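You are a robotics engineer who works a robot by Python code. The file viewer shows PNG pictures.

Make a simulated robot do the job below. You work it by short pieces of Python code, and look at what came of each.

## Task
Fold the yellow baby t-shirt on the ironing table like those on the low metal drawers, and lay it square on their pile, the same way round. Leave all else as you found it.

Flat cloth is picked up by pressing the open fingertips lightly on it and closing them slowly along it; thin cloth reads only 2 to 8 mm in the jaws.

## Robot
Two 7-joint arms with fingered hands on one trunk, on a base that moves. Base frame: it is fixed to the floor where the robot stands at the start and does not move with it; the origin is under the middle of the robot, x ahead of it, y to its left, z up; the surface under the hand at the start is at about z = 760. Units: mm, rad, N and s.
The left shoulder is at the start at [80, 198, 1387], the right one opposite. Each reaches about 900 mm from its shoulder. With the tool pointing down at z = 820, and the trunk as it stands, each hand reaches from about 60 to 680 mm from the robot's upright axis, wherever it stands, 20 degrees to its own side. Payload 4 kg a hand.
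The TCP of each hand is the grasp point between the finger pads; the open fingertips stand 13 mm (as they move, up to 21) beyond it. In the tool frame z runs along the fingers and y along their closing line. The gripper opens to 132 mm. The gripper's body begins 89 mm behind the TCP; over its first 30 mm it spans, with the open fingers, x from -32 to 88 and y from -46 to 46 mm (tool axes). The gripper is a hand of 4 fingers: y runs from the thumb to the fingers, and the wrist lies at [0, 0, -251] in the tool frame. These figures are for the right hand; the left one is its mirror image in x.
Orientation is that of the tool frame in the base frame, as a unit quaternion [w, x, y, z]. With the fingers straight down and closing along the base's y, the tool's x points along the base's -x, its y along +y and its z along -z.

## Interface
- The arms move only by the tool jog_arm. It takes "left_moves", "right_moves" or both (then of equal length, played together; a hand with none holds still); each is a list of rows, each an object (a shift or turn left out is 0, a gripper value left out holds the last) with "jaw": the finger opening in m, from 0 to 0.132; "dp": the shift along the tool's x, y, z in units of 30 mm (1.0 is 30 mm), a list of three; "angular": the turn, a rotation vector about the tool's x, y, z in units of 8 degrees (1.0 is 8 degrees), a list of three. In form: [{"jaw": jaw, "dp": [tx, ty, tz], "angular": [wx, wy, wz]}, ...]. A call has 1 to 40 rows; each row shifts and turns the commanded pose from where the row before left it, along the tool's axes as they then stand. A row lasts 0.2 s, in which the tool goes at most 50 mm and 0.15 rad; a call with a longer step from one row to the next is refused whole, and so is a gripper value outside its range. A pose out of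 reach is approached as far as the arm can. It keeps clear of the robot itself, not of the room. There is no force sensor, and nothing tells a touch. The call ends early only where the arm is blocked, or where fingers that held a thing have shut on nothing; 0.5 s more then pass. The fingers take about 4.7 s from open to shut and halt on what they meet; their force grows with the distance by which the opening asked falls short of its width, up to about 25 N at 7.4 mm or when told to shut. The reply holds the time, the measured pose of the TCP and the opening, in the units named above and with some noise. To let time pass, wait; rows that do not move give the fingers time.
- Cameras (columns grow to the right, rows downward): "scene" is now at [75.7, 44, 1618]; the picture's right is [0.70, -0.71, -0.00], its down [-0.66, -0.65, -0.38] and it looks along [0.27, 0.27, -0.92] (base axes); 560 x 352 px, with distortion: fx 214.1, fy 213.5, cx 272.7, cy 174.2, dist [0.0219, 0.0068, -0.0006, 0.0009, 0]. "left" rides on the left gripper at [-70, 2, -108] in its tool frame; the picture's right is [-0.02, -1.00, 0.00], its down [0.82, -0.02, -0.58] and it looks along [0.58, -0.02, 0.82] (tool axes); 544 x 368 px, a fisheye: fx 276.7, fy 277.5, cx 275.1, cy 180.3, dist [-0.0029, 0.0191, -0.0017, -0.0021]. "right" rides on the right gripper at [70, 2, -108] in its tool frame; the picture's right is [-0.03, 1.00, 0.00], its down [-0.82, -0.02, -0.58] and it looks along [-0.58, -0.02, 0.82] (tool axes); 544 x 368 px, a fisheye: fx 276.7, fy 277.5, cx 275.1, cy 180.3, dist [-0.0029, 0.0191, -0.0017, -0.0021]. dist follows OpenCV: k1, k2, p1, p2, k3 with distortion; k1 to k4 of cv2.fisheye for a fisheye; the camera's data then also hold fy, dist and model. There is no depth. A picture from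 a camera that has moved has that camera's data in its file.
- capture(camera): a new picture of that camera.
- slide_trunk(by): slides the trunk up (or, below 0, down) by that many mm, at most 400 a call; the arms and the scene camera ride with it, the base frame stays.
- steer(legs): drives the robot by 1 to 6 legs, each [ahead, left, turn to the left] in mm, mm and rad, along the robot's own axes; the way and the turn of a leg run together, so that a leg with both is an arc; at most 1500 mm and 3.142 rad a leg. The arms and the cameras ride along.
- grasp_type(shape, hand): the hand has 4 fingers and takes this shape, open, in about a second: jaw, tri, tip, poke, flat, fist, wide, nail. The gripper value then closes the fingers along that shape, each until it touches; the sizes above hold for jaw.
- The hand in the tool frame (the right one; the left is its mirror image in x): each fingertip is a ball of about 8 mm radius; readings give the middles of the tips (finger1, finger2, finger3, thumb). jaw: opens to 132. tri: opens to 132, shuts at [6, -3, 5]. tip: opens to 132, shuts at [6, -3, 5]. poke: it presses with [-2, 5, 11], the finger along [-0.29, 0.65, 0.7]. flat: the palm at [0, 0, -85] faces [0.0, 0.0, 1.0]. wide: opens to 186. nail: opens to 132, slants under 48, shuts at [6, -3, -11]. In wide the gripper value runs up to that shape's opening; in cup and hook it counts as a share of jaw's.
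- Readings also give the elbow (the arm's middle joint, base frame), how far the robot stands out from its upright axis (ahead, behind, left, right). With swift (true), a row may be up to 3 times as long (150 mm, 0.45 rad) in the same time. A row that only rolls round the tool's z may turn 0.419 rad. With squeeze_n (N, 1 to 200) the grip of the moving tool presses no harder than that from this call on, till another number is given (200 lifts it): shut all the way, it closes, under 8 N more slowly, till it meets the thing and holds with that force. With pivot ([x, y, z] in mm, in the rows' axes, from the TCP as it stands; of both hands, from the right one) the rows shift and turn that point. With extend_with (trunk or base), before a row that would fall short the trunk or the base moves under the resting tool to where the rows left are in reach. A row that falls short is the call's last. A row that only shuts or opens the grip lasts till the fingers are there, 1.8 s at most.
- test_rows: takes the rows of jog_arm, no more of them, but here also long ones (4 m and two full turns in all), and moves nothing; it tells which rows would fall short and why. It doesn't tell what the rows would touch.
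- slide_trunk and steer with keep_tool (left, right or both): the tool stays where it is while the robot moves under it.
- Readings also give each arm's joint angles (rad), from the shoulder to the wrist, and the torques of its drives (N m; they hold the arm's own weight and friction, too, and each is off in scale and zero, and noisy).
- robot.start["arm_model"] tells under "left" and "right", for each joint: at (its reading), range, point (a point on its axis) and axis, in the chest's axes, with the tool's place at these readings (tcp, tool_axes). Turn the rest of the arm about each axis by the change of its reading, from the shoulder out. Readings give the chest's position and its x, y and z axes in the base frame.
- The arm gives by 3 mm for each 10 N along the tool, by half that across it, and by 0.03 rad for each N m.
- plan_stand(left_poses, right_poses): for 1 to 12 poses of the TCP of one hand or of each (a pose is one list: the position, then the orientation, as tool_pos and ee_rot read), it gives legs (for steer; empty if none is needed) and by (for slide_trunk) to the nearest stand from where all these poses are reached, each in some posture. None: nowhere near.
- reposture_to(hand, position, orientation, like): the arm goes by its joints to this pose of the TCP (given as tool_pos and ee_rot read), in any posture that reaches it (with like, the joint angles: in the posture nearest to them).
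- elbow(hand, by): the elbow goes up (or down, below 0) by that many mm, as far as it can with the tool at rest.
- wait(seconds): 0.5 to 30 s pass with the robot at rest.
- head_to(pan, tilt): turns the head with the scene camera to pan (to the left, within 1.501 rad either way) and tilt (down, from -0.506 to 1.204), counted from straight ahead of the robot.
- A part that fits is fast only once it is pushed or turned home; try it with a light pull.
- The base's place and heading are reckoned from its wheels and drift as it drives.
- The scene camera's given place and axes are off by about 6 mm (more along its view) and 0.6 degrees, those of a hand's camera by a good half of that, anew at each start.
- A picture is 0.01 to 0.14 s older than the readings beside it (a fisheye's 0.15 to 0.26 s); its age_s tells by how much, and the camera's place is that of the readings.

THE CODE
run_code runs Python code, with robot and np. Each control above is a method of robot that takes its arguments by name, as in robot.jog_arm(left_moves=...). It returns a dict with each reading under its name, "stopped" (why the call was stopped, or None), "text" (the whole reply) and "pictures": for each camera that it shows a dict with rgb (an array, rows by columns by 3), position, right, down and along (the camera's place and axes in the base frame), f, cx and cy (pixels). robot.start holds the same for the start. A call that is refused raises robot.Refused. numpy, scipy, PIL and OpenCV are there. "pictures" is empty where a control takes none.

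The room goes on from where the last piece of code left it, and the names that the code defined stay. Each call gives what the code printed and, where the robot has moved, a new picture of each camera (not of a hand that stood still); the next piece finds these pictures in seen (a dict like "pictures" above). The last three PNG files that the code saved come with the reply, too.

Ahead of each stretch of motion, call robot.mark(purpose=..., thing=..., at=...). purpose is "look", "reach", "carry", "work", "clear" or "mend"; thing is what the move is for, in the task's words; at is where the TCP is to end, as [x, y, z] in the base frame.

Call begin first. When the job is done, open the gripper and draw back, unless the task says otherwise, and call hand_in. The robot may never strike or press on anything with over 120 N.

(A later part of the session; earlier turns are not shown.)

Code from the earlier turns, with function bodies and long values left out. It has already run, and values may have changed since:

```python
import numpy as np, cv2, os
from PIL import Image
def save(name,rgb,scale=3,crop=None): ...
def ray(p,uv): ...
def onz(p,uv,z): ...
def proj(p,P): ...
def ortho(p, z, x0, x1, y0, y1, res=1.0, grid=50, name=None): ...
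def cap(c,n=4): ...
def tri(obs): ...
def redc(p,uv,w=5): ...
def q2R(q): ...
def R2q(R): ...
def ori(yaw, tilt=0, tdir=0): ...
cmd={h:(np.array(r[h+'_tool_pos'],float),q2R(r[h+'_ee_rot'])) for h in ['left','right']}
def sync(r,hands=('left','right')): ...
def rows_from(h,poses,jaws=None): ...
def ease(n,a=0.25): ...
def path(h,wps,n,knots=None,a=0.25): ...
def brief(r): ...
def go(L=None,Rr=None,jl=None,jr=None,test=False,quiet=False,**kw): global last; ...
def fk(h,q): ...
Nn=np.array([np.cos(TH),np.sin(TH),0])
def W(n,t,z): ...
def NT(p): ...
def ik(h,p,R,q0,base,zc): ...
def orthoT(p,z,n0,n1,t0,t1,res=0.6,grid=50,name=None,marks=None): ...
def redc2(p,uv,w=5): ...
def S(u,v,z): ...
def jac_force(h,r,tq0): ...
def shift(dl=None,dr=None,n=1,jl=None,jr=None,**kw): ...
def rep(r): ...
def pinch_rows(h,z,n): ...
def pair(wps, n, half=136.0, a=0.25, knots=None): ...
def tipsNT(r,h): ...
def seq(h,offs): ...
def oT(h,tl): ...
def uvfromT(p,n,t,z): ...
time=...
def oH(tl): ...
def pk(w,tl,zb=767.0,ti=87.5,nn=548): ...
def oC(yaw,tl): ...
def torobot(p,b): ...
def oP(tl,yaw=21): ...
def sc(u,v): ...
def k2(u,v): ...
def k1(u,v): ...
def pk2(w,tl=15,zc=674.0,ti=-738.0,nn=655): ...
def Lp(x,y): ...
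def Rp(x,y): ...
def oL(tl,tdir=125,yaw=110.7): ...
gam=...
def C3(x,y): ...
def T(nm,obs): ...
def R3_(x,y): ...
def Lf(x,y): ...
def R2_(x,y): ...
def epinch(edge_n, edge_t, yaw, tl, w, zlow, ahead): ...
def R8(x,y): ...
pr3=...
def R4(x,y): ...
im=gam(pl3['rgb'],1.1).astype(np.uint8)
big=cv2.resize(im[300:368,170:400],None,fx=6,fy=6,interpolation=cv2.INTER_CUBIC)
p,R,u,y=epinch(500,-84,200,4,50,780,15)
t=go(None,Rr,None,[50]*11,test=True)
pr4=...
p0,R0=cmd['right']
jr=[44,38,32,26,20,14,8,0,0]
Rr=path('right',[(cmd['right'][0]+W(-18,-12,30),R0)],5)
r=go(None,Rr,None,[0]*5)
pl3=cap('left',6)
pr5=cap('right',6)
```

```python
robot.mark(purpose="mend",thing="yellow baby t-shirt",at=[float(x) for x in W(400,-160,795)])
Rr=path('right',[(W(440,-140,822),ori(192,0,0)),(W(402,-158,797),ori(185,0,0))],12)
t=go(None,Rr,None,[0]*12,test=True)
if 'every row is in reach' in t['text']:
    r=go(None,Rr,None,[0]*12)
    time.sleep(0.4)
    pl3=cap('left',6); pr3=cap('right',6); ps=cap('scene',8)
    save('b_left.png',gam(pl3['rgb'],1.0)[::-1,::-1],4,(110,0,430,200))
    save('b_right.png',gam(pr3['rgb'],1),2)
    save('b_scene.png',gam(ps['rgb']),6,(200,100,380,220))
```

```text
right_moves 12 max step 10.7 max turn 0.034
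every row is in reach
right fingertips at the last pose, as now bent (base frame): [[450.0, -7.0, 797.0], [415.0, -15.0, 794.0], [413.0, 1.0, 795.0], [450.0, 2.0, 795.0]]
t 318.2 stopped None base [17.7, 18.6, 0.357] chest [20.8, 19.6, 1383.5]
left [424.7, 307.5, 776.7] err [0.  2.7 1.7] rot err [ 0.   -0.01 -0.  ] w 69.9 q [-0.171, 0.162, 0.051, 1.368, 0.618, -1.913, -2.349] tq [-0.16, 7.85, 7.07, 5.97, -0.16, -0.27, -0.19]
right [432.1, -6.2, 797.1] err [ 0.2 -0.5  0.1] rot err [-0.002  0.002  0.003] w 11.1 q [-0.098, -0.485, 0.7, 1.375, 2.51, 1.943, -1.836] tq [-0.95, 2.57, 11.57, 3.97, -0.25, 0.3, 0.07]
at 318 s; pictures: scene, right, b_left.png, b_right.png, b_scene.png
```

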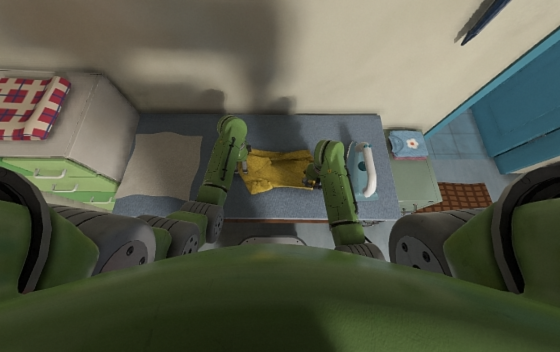

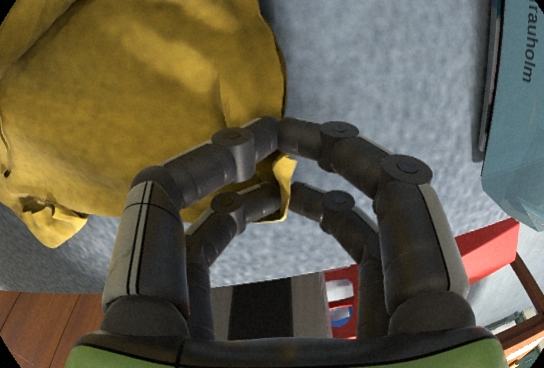

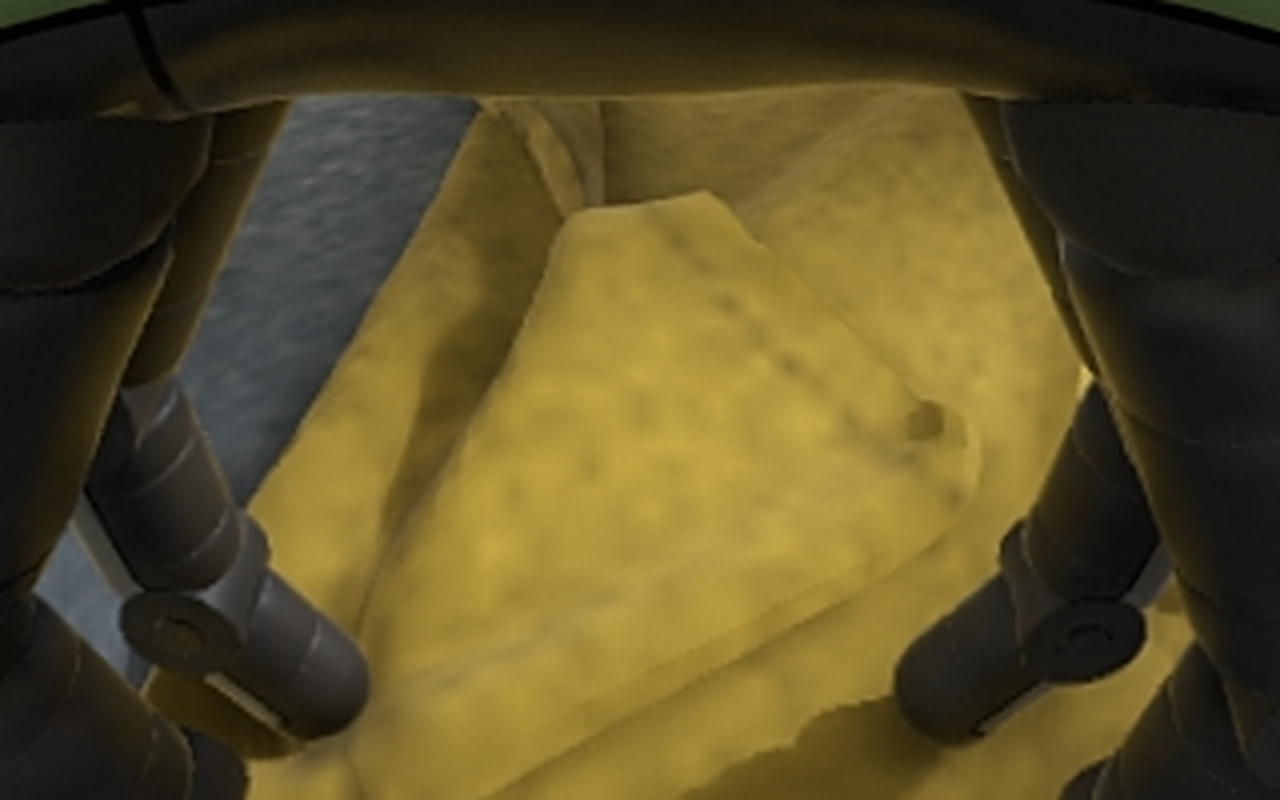

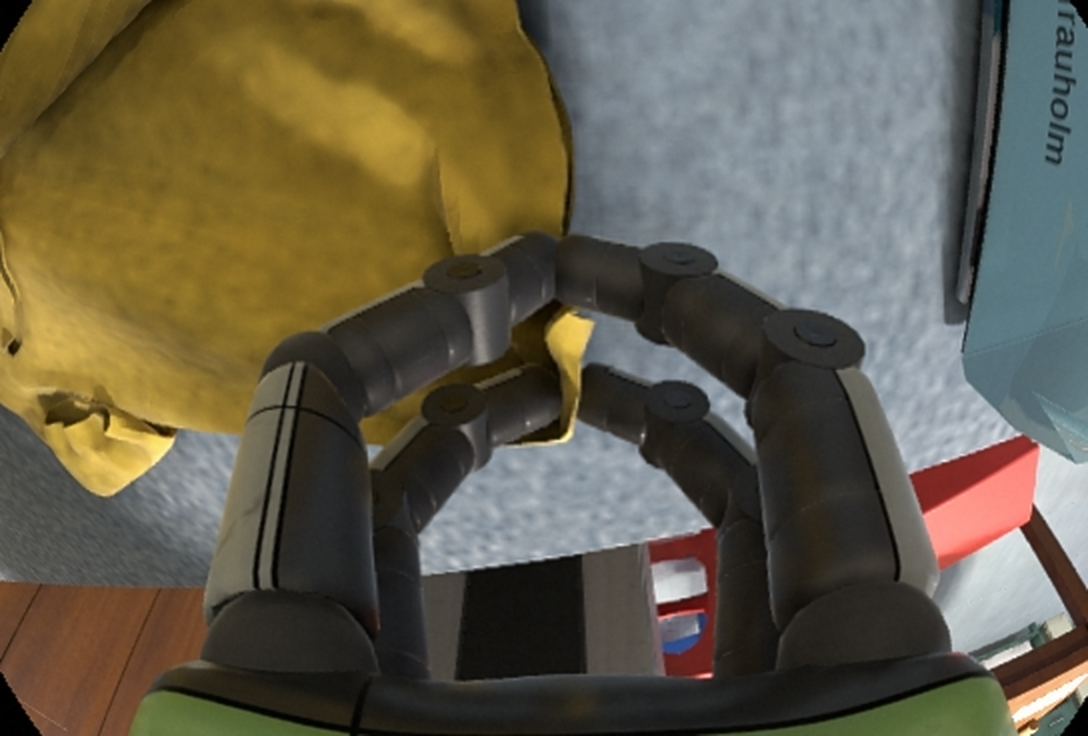

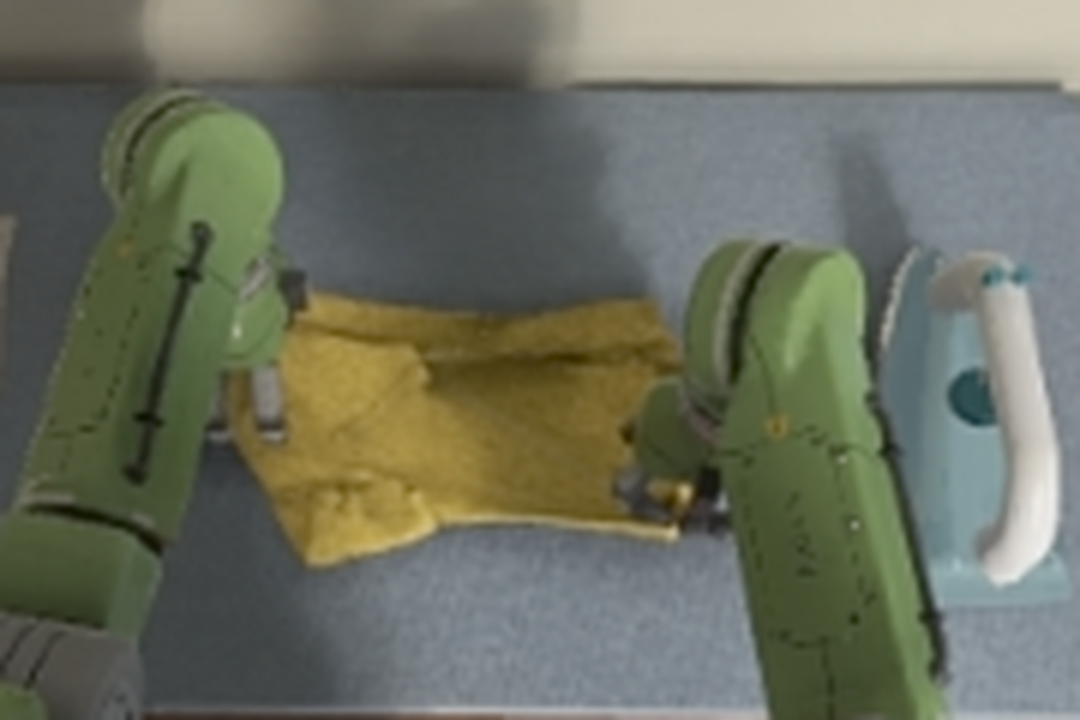

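```python
robot.mark(purpose="mend",thing="yellow baby t-shirt",at=[float(x) for x in W(410,100,875)])
L=path('left',[(W(503,137,815),oL(2,112)),(W(430,120,885),oL(5,112))],12)
jl=[70]*4+list(np.linspace(70,60,8))
t=go(L,None,jl,None,test=True)
if 'every row is in reach' in t['text']:
    r=go(L,None,jl,None)
    time.sleep(0.4)
    pl3=cap('left',8); pr3=cap('right',6); ps=cap('scene',10)
    save('b_left.png',gam(pl3['rgb'],0.8),3,(100,30,480,330))
    pg=dict(pl3); pg['rgb']=gam(pl3['rgb'],0.8)
    _=orthoT(pg,767,330,620,-200,200,res=0.35,grid=20,name='b_ol.png')
    pg=dict(ps); pg['rgb']=gam(ps['rgb'],0.8)
    _=orthoT(pg,767,330,620,-200,200,res=0.35,grid=20,name='b_os.png')
```

```text
left_moves 12 max step 17.4 max turn 0.013
every row is in reach
left fingertips at the last pose, as now bent (base frame): [[313.0, 267.0, 878.0], [326.0, 234.0, 881.0], [406.0, 264.0, 882.0], [393.0, 298.0, 878.0]]
t 321.1 stopped None base [17.7, 18.6, 0.357] chest [20.7, 19.7, 1382.3]
left [359.2, 266.7, 885.3] err [-0.6  2.5  0.3] rot err [ 0.003 -0.003  0.   ] w 59.6 q [-0.194, -0.159, 0.3, 1.815, 1.075, -2.505, -1.923] tq [-0.11, 6.58, 8.16, 6.76, 0.3, -0.08, -0.19]
right [432.0, -5.7, 797.5] err [0.1 0.  0.5] rot err [-0.002  0.004  0.003] w 11.1 q [-0.099, -0.487, 0.705, 1.377, 2.506, 1.95, -1.838] tq [-1.01, 3.36, 11.09, 3.56, 0.02, 0.13, 0.1]
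at 321 s; pictures: scene, left, b_left.png, b_ol.png, b_os.png
```

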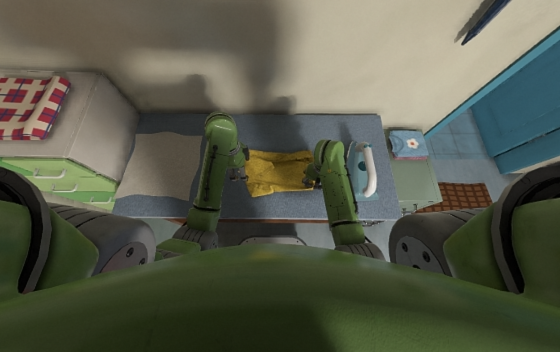

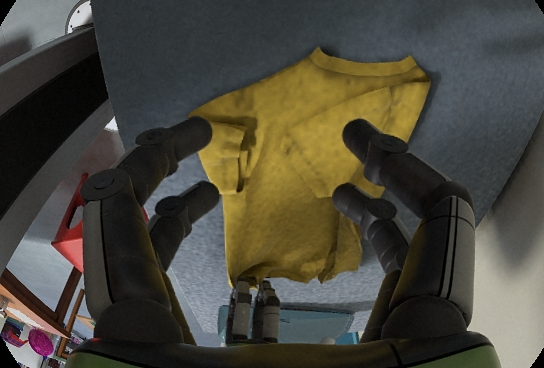

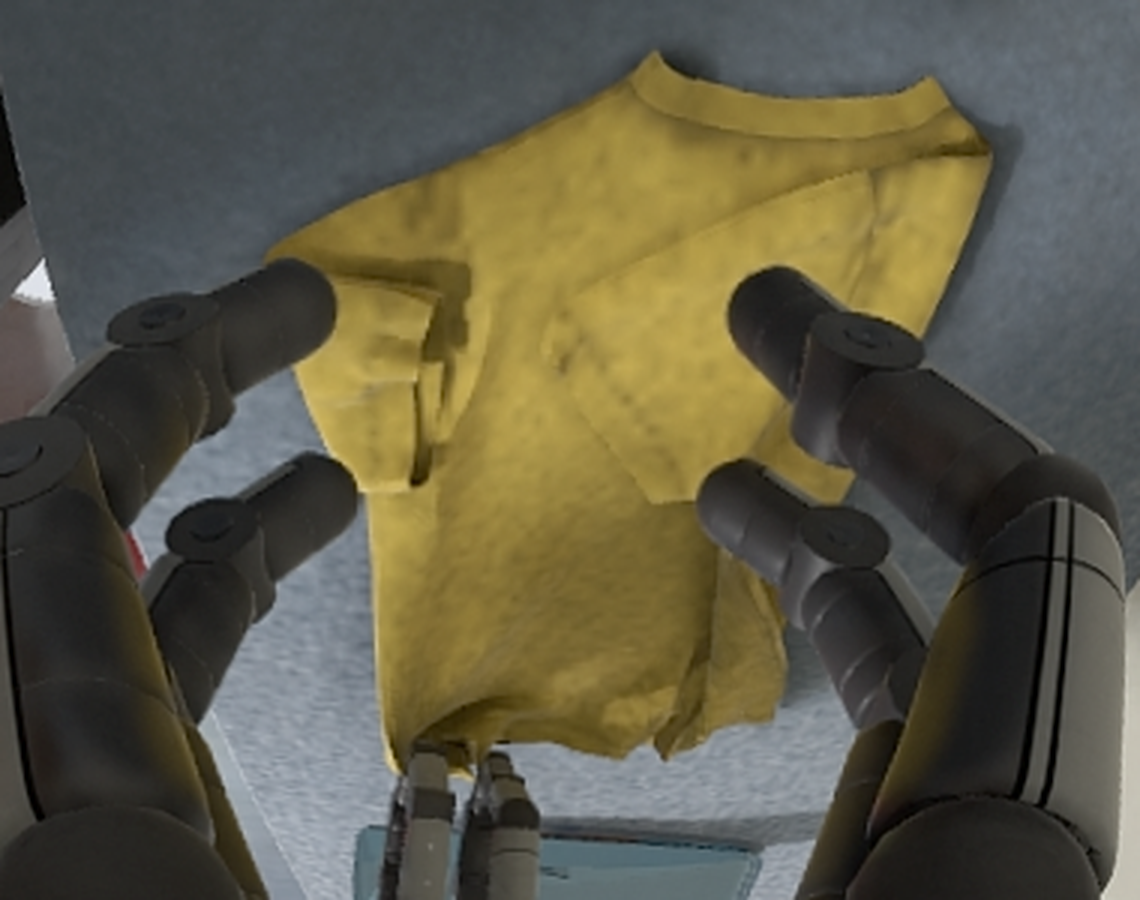

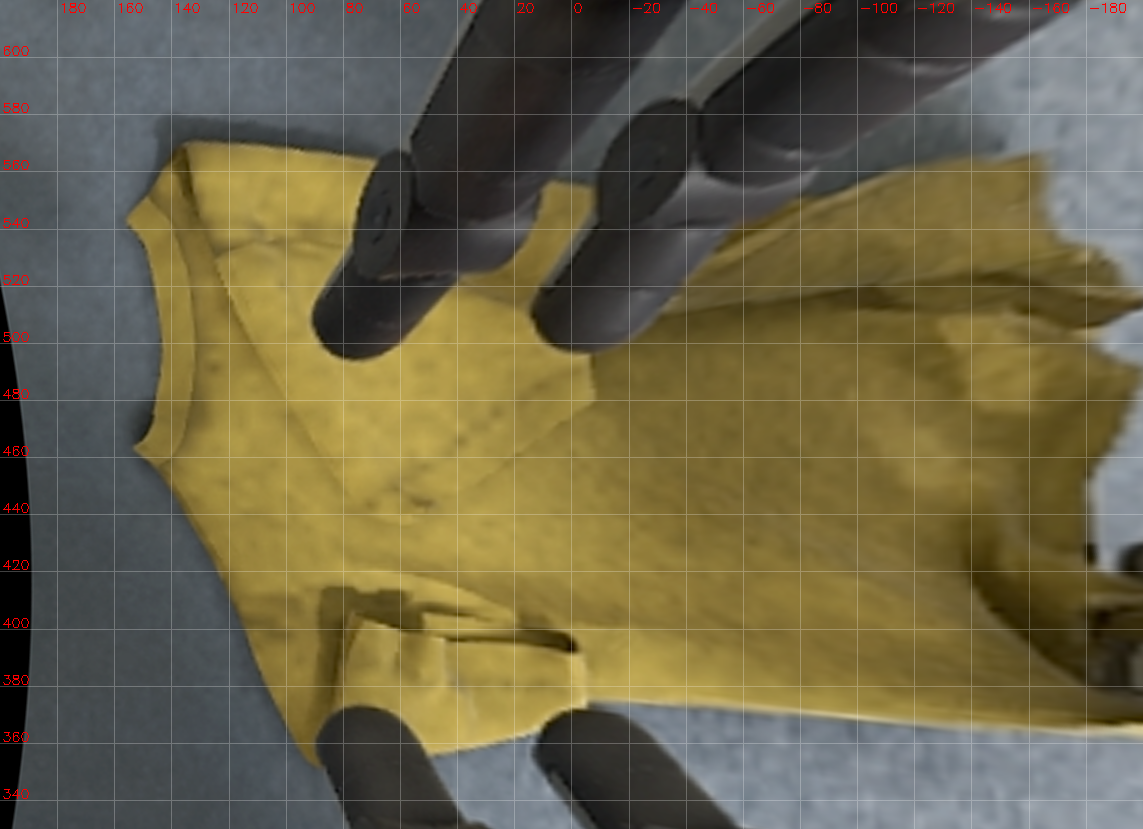

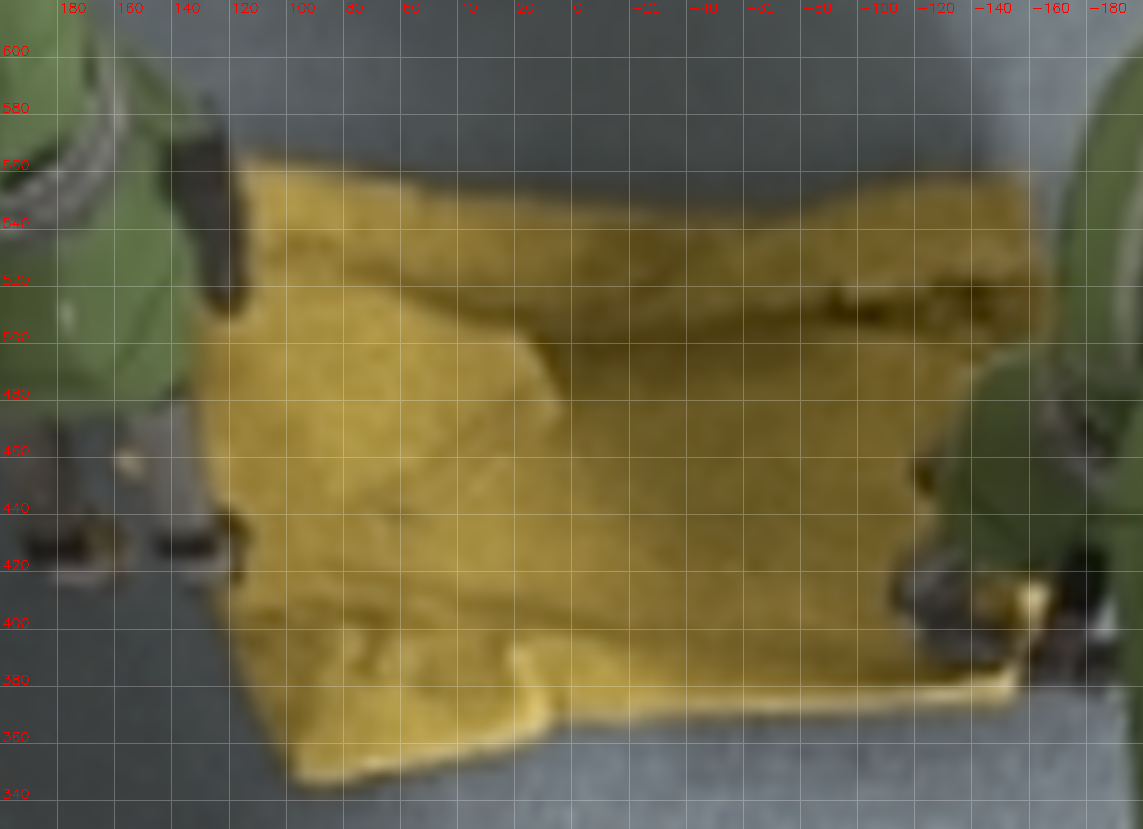

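```python
save('b_right.png',gam(pr3['rgb'],0.9),8,(0,170,120,270))
save('b_left.png',gam(pl3['rgb'],0.8),8,(170,90,290,210))
```

```text
at 321 s; pictures: b_right.png, b_left.png
```

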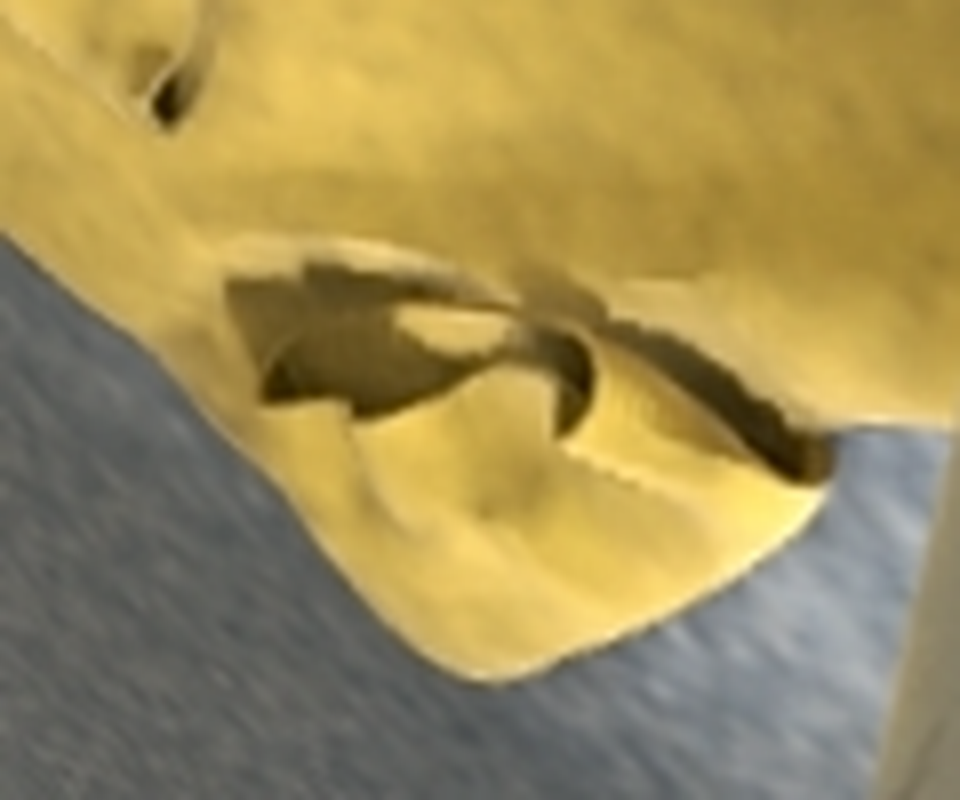

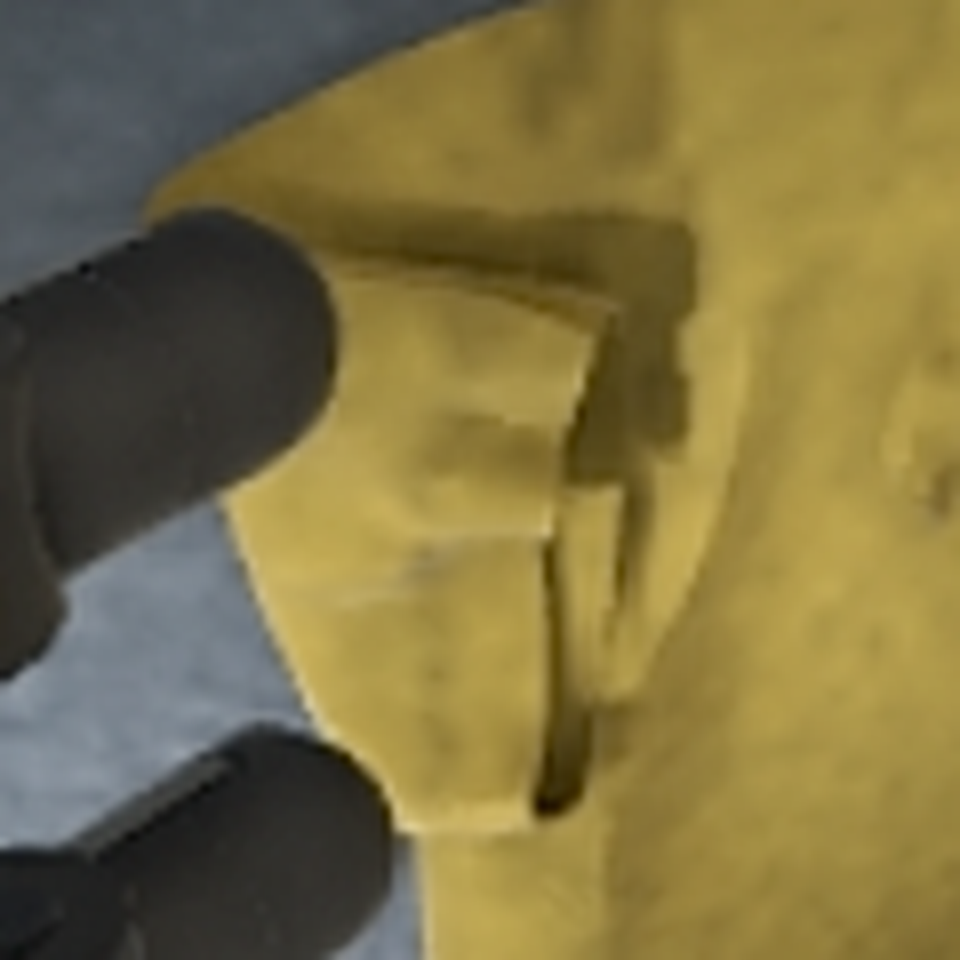

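```python
def La(x,y): return (170+x/8,90+y/8)
def Ra(x,y): return (x/8,170+y/8)
T('top corner',[(pl3,La(615,305)),(pr3,Ra(262,400))])
T('kink',[(pl3,La(595,338)),(pr3,Ra(355,418))])
T('peak',[(pl3,La(548,535)),(pr3,Ra(565,437))])
T('lower corner',[(pl3,La(545,815)),(pr3,Ra(590,360))])
T('fold corner',[(pl3,La(142,220)),(pr3,Ra(480,683))])
T('armpit',[(pl3,La(410,830)),(pr3,Ra(820,485))])
T('sleeveA corner',[(pl3,La(940,495)),(pr3,Ra(168,105))])
```

```text
top corner [404.  78.] 770 [2.1, 2.1]
kink [399.  70.] 765 [4.9, 4.9]
peak [389.  38.] 762 [7.2, 7.2]
lower corner [396.   6.] 776 [1.0, 1.0]
fold corner [352.  89.] 768 [0.2, 0.2]
armpit [374.  -4.] 770 [1.6, 1.6]
sleeveA corner [441.  53.] 770 [2.7, 2.7]
at 321 s; pictures: none, as the robot has not moved
```

```python
def npinch(tip_n,tt,yaw,tl,w,zc,side=+1):
    # closing along about n; places the far (side=+1) or near (-1) pair's middle at (tip_n,tt,zc); tl>0 leans to the wall
    R=ori(yaw,tl,yaw-90); y=R.apply([0,1,0]); z=R.apply([0,0,1])
    if y@Nn<0: y=-y
    return W(tip_n,tt,zc)-side*y*(w/2+8)-z*5,R
gl=npinch(417,44,106,5,28,776.5)
robot.mark(purpose="mend",thing="yellow baby t-shirt",at=[float(x) for x in gl[0]])
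p0,R0=cmd['right']
Rr0=[(p0+W(-a*0.3,-a,dz),R0) for a,dz in [(2,-5),(5,-11),(8,-15),(12,-16),(17,-16),(24,-16),(32,-14),(38,-6)]]
jr=[0,0,0,14,20,26,30,32]
cmd0=dict(cmd); cmd['right']=Rr0[-1]
Rr1=path('right',[(W(388,-190,825),ori(175,0,0)),(W(378,-150,850),ori(108,0,0))],14,a=0.25)
cmd.update(cmd0)
jr+=list(np.linspace(32,36,14))
L=path('left',[(gl[0]+np.array([0,0,35]),gl[1]),(gl[0]+np.array([0,0,18]),gl[1])],22)
jl=list(np.linspace(60,28,14))+[28]*8
t=go(L,Rr0+Rr1,jl,jr,test=True)
if 'every row is in reach' in t['text']:
    r=go(L,Rr0+Rr1,jl,jr)
    time.sleep(0.4)
    pl4=cap('left',8); pr4=cap('right',6); ps=cap('scene',10)
    save('b_left.png',gam(pl4['rgb'],0.8),3,(100,30,480,330))
    save('b_right.png',gam(pr4['rgb'],0.9),2)
    pg=dict(pr4); pg['rgb']=gam(pr4['rgb'],0.9)
    _=orthoT(pg,766,330,620,-220,180,res=0.35,grid=20,name='b_or.png')
```

```text
left_moves 22 max step 9.2 max turn 0.01
right_moves 22 max step 15.1 max turn 0.123
every row is in reach
left fingertips at the last pose, as now bent (base frame): [[312.0, 191.0, 799.0], [322.0, 157.0, 799.0], [395.0, 178.0, 793.0], [385.0, 212.0, 793.0]]
right fingertips at the last pose, as now bent (base frame): [[409.0, -25.0, 850.0], [393.0, 8.0, 847.0], [408.0, 13.0, 848.0], [418.0, -23.0, 848.0]]
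t 326.0 stopped None base [17.7, 18.6, 0.357] chest [20.8, 19.4, 1389.5]
left [354.2, 185.2, 801.9] err [0.3 2.6 0.5] rot err [-0.002 -0.002  0.003] w 27.8 q [-0.473, -0.054, 0.155, 1.567, 0.798, -2.175, -1.977] tq [-0.58, 6.54, 7.88, 7.3, 0.18, -0.08, -0.22]
right [407.0, -7.0, 850.0] err [ 0.4 -0.3  0. ] rot err [-0.    -0.     0.002] w 35.5 q [-0.136, -0.552, 0.677, 1.62, 2.384, 2.168, -0.579] tq [-0.73, 2.15, 11.12, 3.43, 0.01, 0.26, 0.03]
at 326 s; pictures: scene, right, left, b_left.png, b_right.png, b_or.png
```

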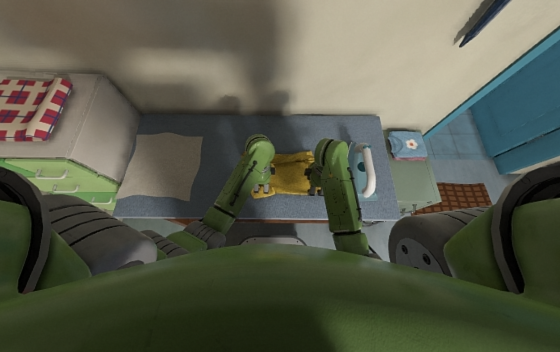

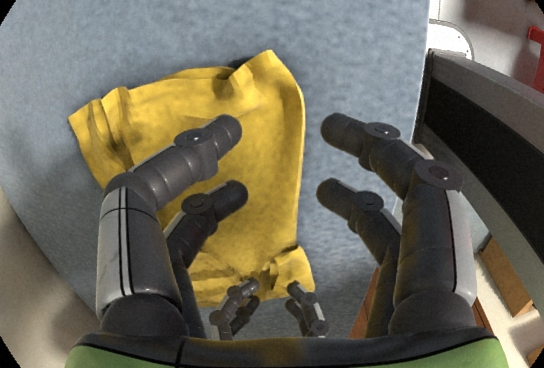

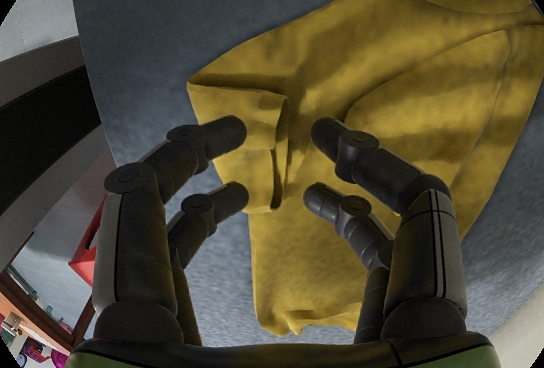

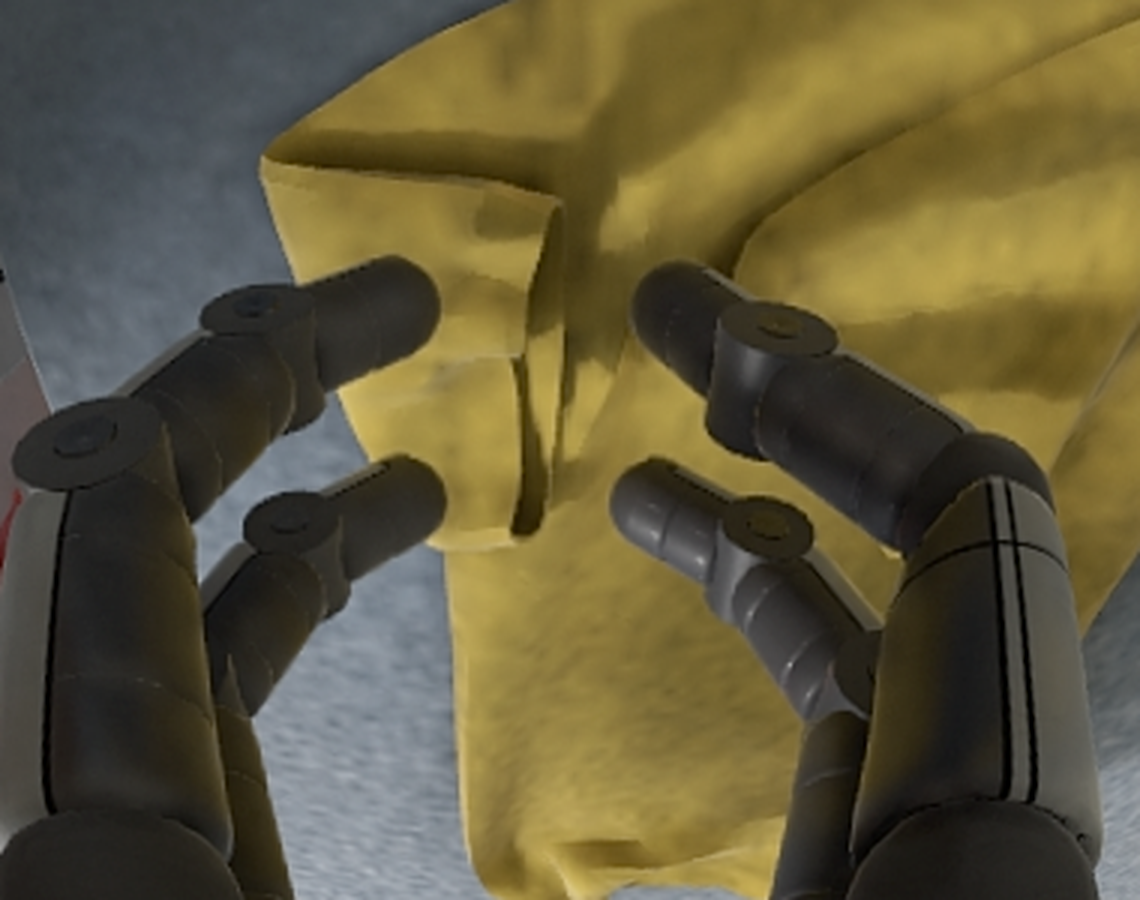

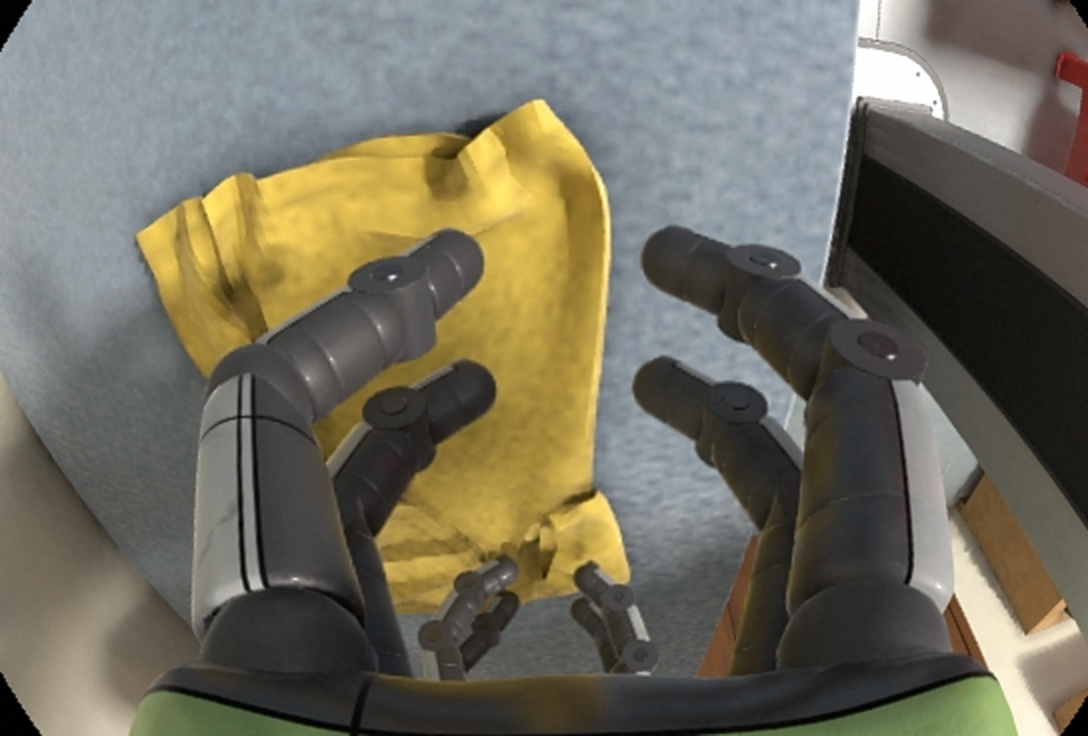

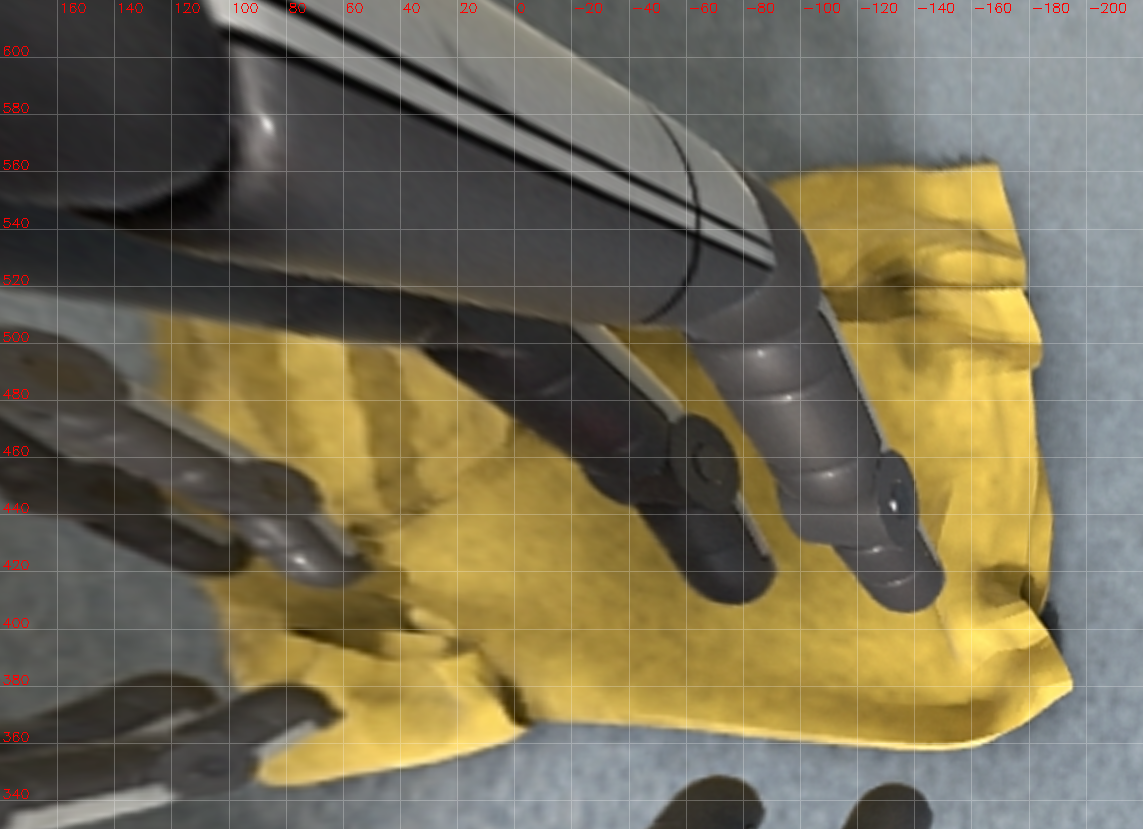

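```python
def Lb(x,y): return (100+x/3,30+y/3)
T('top corner',[(pl3,La(615,305)),(pl4,Lb(560,200))])
T('peak',[(pl3,La(548,535)),(pl4,Lb(520,355))])
T('lower corner',[(pl3,La(540,815)),(pl4,Lb(520,538))])
T('fold corner',[(pl3,La(142,220)),(pl4,Lb(262,160))])
gl=npinch(416,42,107,5,28,776.5)
gr=npinch(391,-152,108,0,32,770)
robot.mark(purpose="mend",thing="yellow baby t-shirt",at=[float(x) for x in gr[0]])
L=path('left',[gl],10); Rr=path('right',[gr],10)
t=go(L,Rr,[28]*10,[32]*10,test=True)
if 'every row is in reach' in t['text']:
    r=go(L,Rr,[28]*10,[32]*10)
    print(tipsNT(r,'left').round(1)); print(tipsNT(r,'right').round(1))
    time.sleep(0.4)
    pl5=cap('left',6); pr5=cap('right',6)
    save('b_left.png',gam(pl5['rgb'],0.8),3,(100,30,480,330))
    save('b_right.png',gam(pr5['rgb'],0.9),3,(100,0,480,300))
```

```text
top corner [401.  62.] 740 [2.1, 2.1]
peak [390.  21.] 735 [2.1, 2.1]
lower corner [ 370. -133.] 625 [0.7, 0.7]
fold corner [344.  80.] 755 [3.3, 3.3]
left_moves 10 max step 2.3 max turn 0.002
right_moves 10 max step 9.6 max turn 0.0
every row is in reach
left fingertips at the last pose, as now bent (base frame): [[327.0, 193.0, 780.0], [338.0, 158.0, 780.0], [380.0, 171.0, 776.0], [369.0, 206.0, 775.0]]
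right fingertips at the last pose, as now bent (base frame): [[377.0, -37.0, 771.0], [366.0, -3.0, 770.0], [416.0, 13.0, 770.0], [427.0, -21.0, 771.0]]
t 328.5 stopped None base [17.7, 18.6, 0.357] chest [20.1, 19.5, 1389.6]
left [353.3, 182.7, 783.2] err [-0.5  2.6 -0.2] rot err [-0.001  0.001  0.003] w 27.8 q [-0.48, -0.033, 0.122, 1.522, 0.747, -2.086, -2.007] tq [-0.75, 7.12, 7.7, 7.11, 0.15, -0.08, -0.23]
right [397.3, -11.6, 777.0] err [ 0.6 -0.2  2. ] rot err [ 0.001 -0.006  0.004] w 31.4 q [-0.14, -0.482, 0.494, 1.532, 2.546, 1.864, -0.412] tq [-1.28, -0.07, 8.05, 2.51, 0.05, 0.24, 0.09]
[[373.7  65.3 780.3]
 [371.7  29.  780.8]
 [416.1  26.5 776.9]
 [418.3  62.9 775.1]]
[[ 342.7 -168.1  771.8]
 [ 345.3 -132.   771.6]
 [ 390.9 -134.4  773.2]
 [ 391.5 -170.4  772.6]]
at 328 s; pictures: scene, right, left, b_left.png, b_right.png
```

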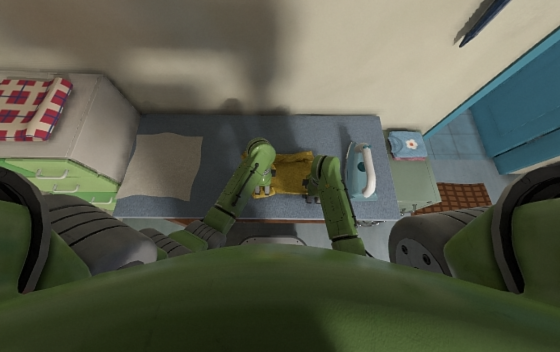

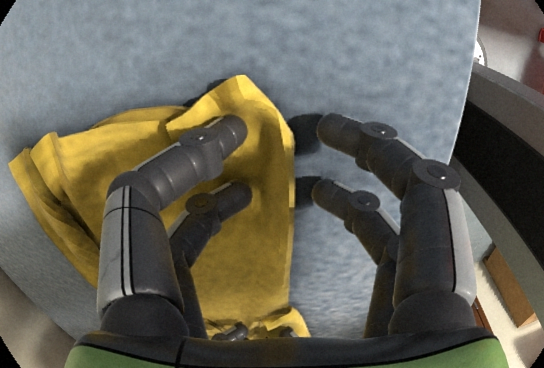

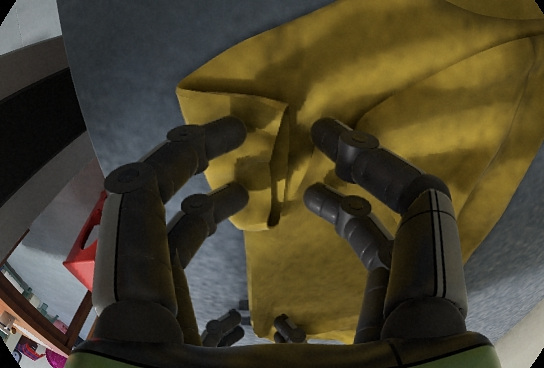

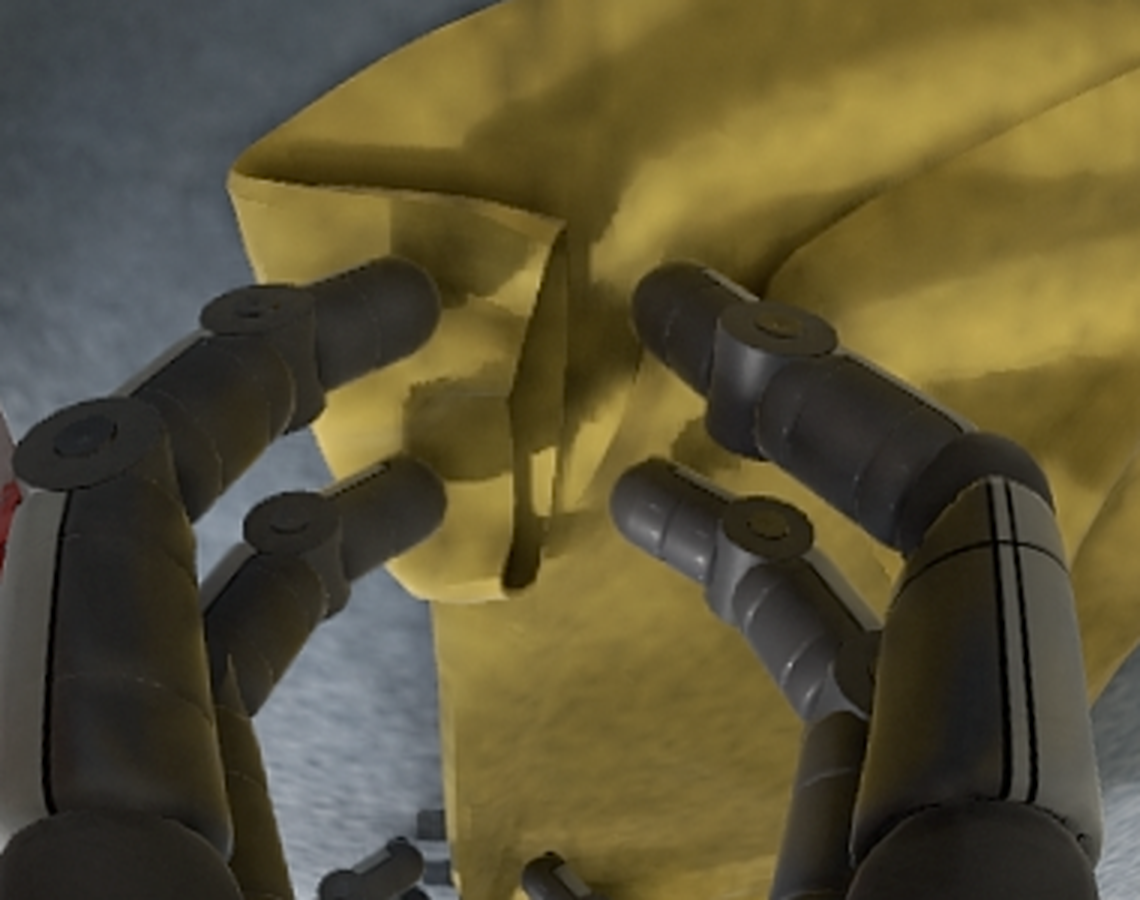

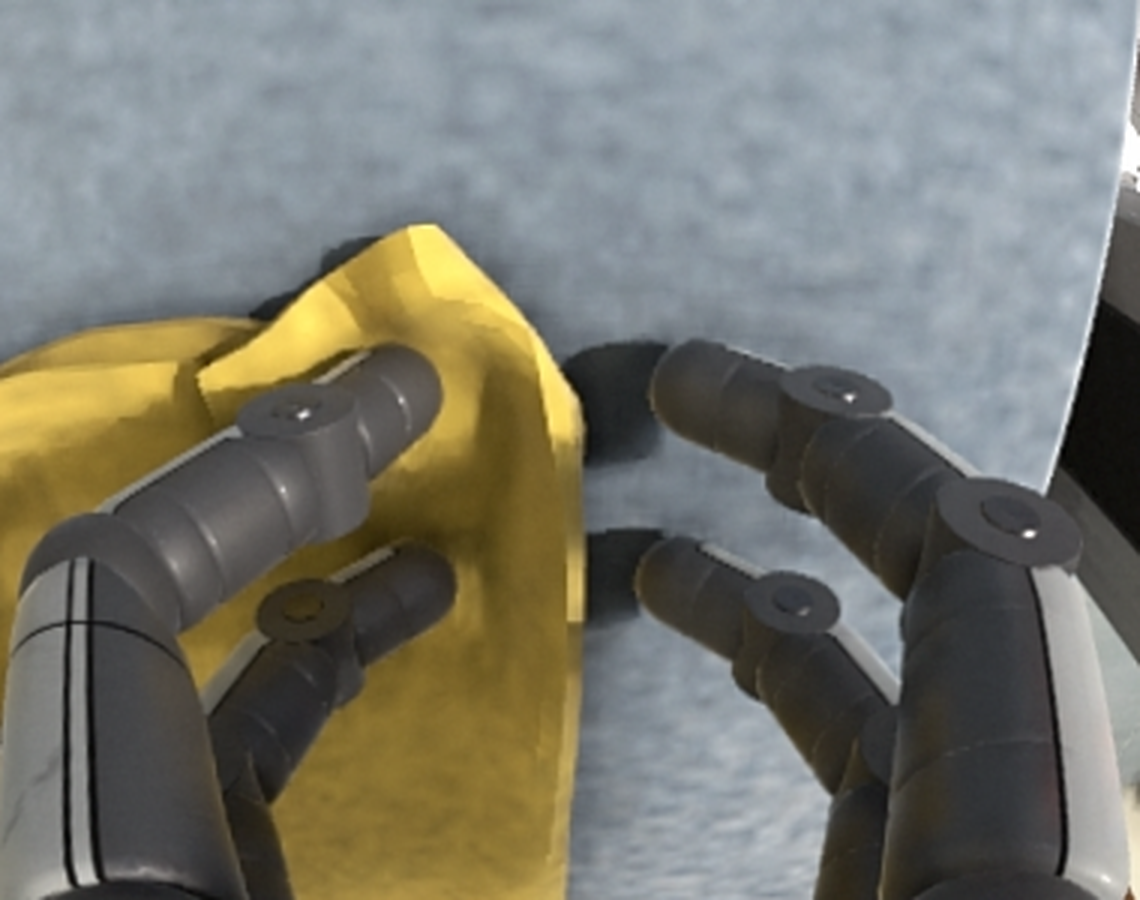

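```python
pl0,Rl0=cmd['left']; pr0,Rr0=cmd['right']
jl=[24,19,14,9,4,0,0]; jr=[27,21,15,9,4,0,0]
L=[(pl0+W(-a,0,dz),Rl0) for a,dz in zip([1,3,5,7,9,10,10],[-0.5,-1,-1.5,-1.5,-1.5,-1.5,-1.5])]
Rr=[(pr0+W(a,0,0),Rr0) for a in [2,5,8,10,12,13,13]]
r=go(L,Rr,jl,jr)
time.sleep(0.3)
L=path('left',[(cmd['left'][0]+W(0,0,28),None)],4); Rr=path('right',[(cmd['right'][0]+W(3,0,20),None)],4)
r=go(L,Rr,[0]*4,[0]*4)
time.sleep(0.4)
pl5=cap('left',6); pr5=cap('right',6)
save('b_left.png',gam(pl5['rgb'],0.8),3,(100,30,480,330))
save('b_right.png',gam(pr5['rgb'],0.9),3,(100,0,480,345))
```

```text
t 330.4 stopped None base [17.7, 18.6, 0.357] chest [20.7, 19.4, 1389.6]
left [344.3, 179.1, 782.3] err [-0.1  2.6  0.4] rot err [-0.001  0.001  0.003] w 0.0 q [-0.494, -0.061, 0.127, 1.546, 0.749, -2.086, -1.993] tq [-0.5, 6.51, 7.4, 6.9, 0.24, -0.19, -0.22]
right [409.0, -7.2, 775.8] err [ 0.2 -0.4  0.8] rot err [-0.    -0.     0.004] w 13.3 q [-0.133, -0.44, 0.492, 1.492, 2.545, 1.871, -0.424] tq [-0.73, 2.22, 10.09, 3.72, 0.02, 0.14, 0.1]
t 331.8 stopped None base [17.7, 18.6, 0.357] chest [20.7, 19.4, 1389.5]
left [344.2, 178.9, 810.0] err [-0.2  2.4  0.1] rot err [-0.001  0.001  0.006] w 0.0 q [-0.494, -0.096, 0.188, 1.602, 0.829, -2.218, -1.909] tq [-0.99, 6.63, 7.68, 6.78, 0.17, -0.11, -0.18]
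right [411.8, -6.7, 795.9] err [ 0.2 -1.   0.9] rot err [-0.    -0.     0.004] w 13.3 q [-0.129, -0.463, 0.538, 1.527, 2.505, 1.951, -0.468] tq [-0.49, 2.77, 10.61, 3.38, 0.02, 0.21, 0.03]
at 333 s; pictures: scene, right, left, b_left.png, b_right.png
```

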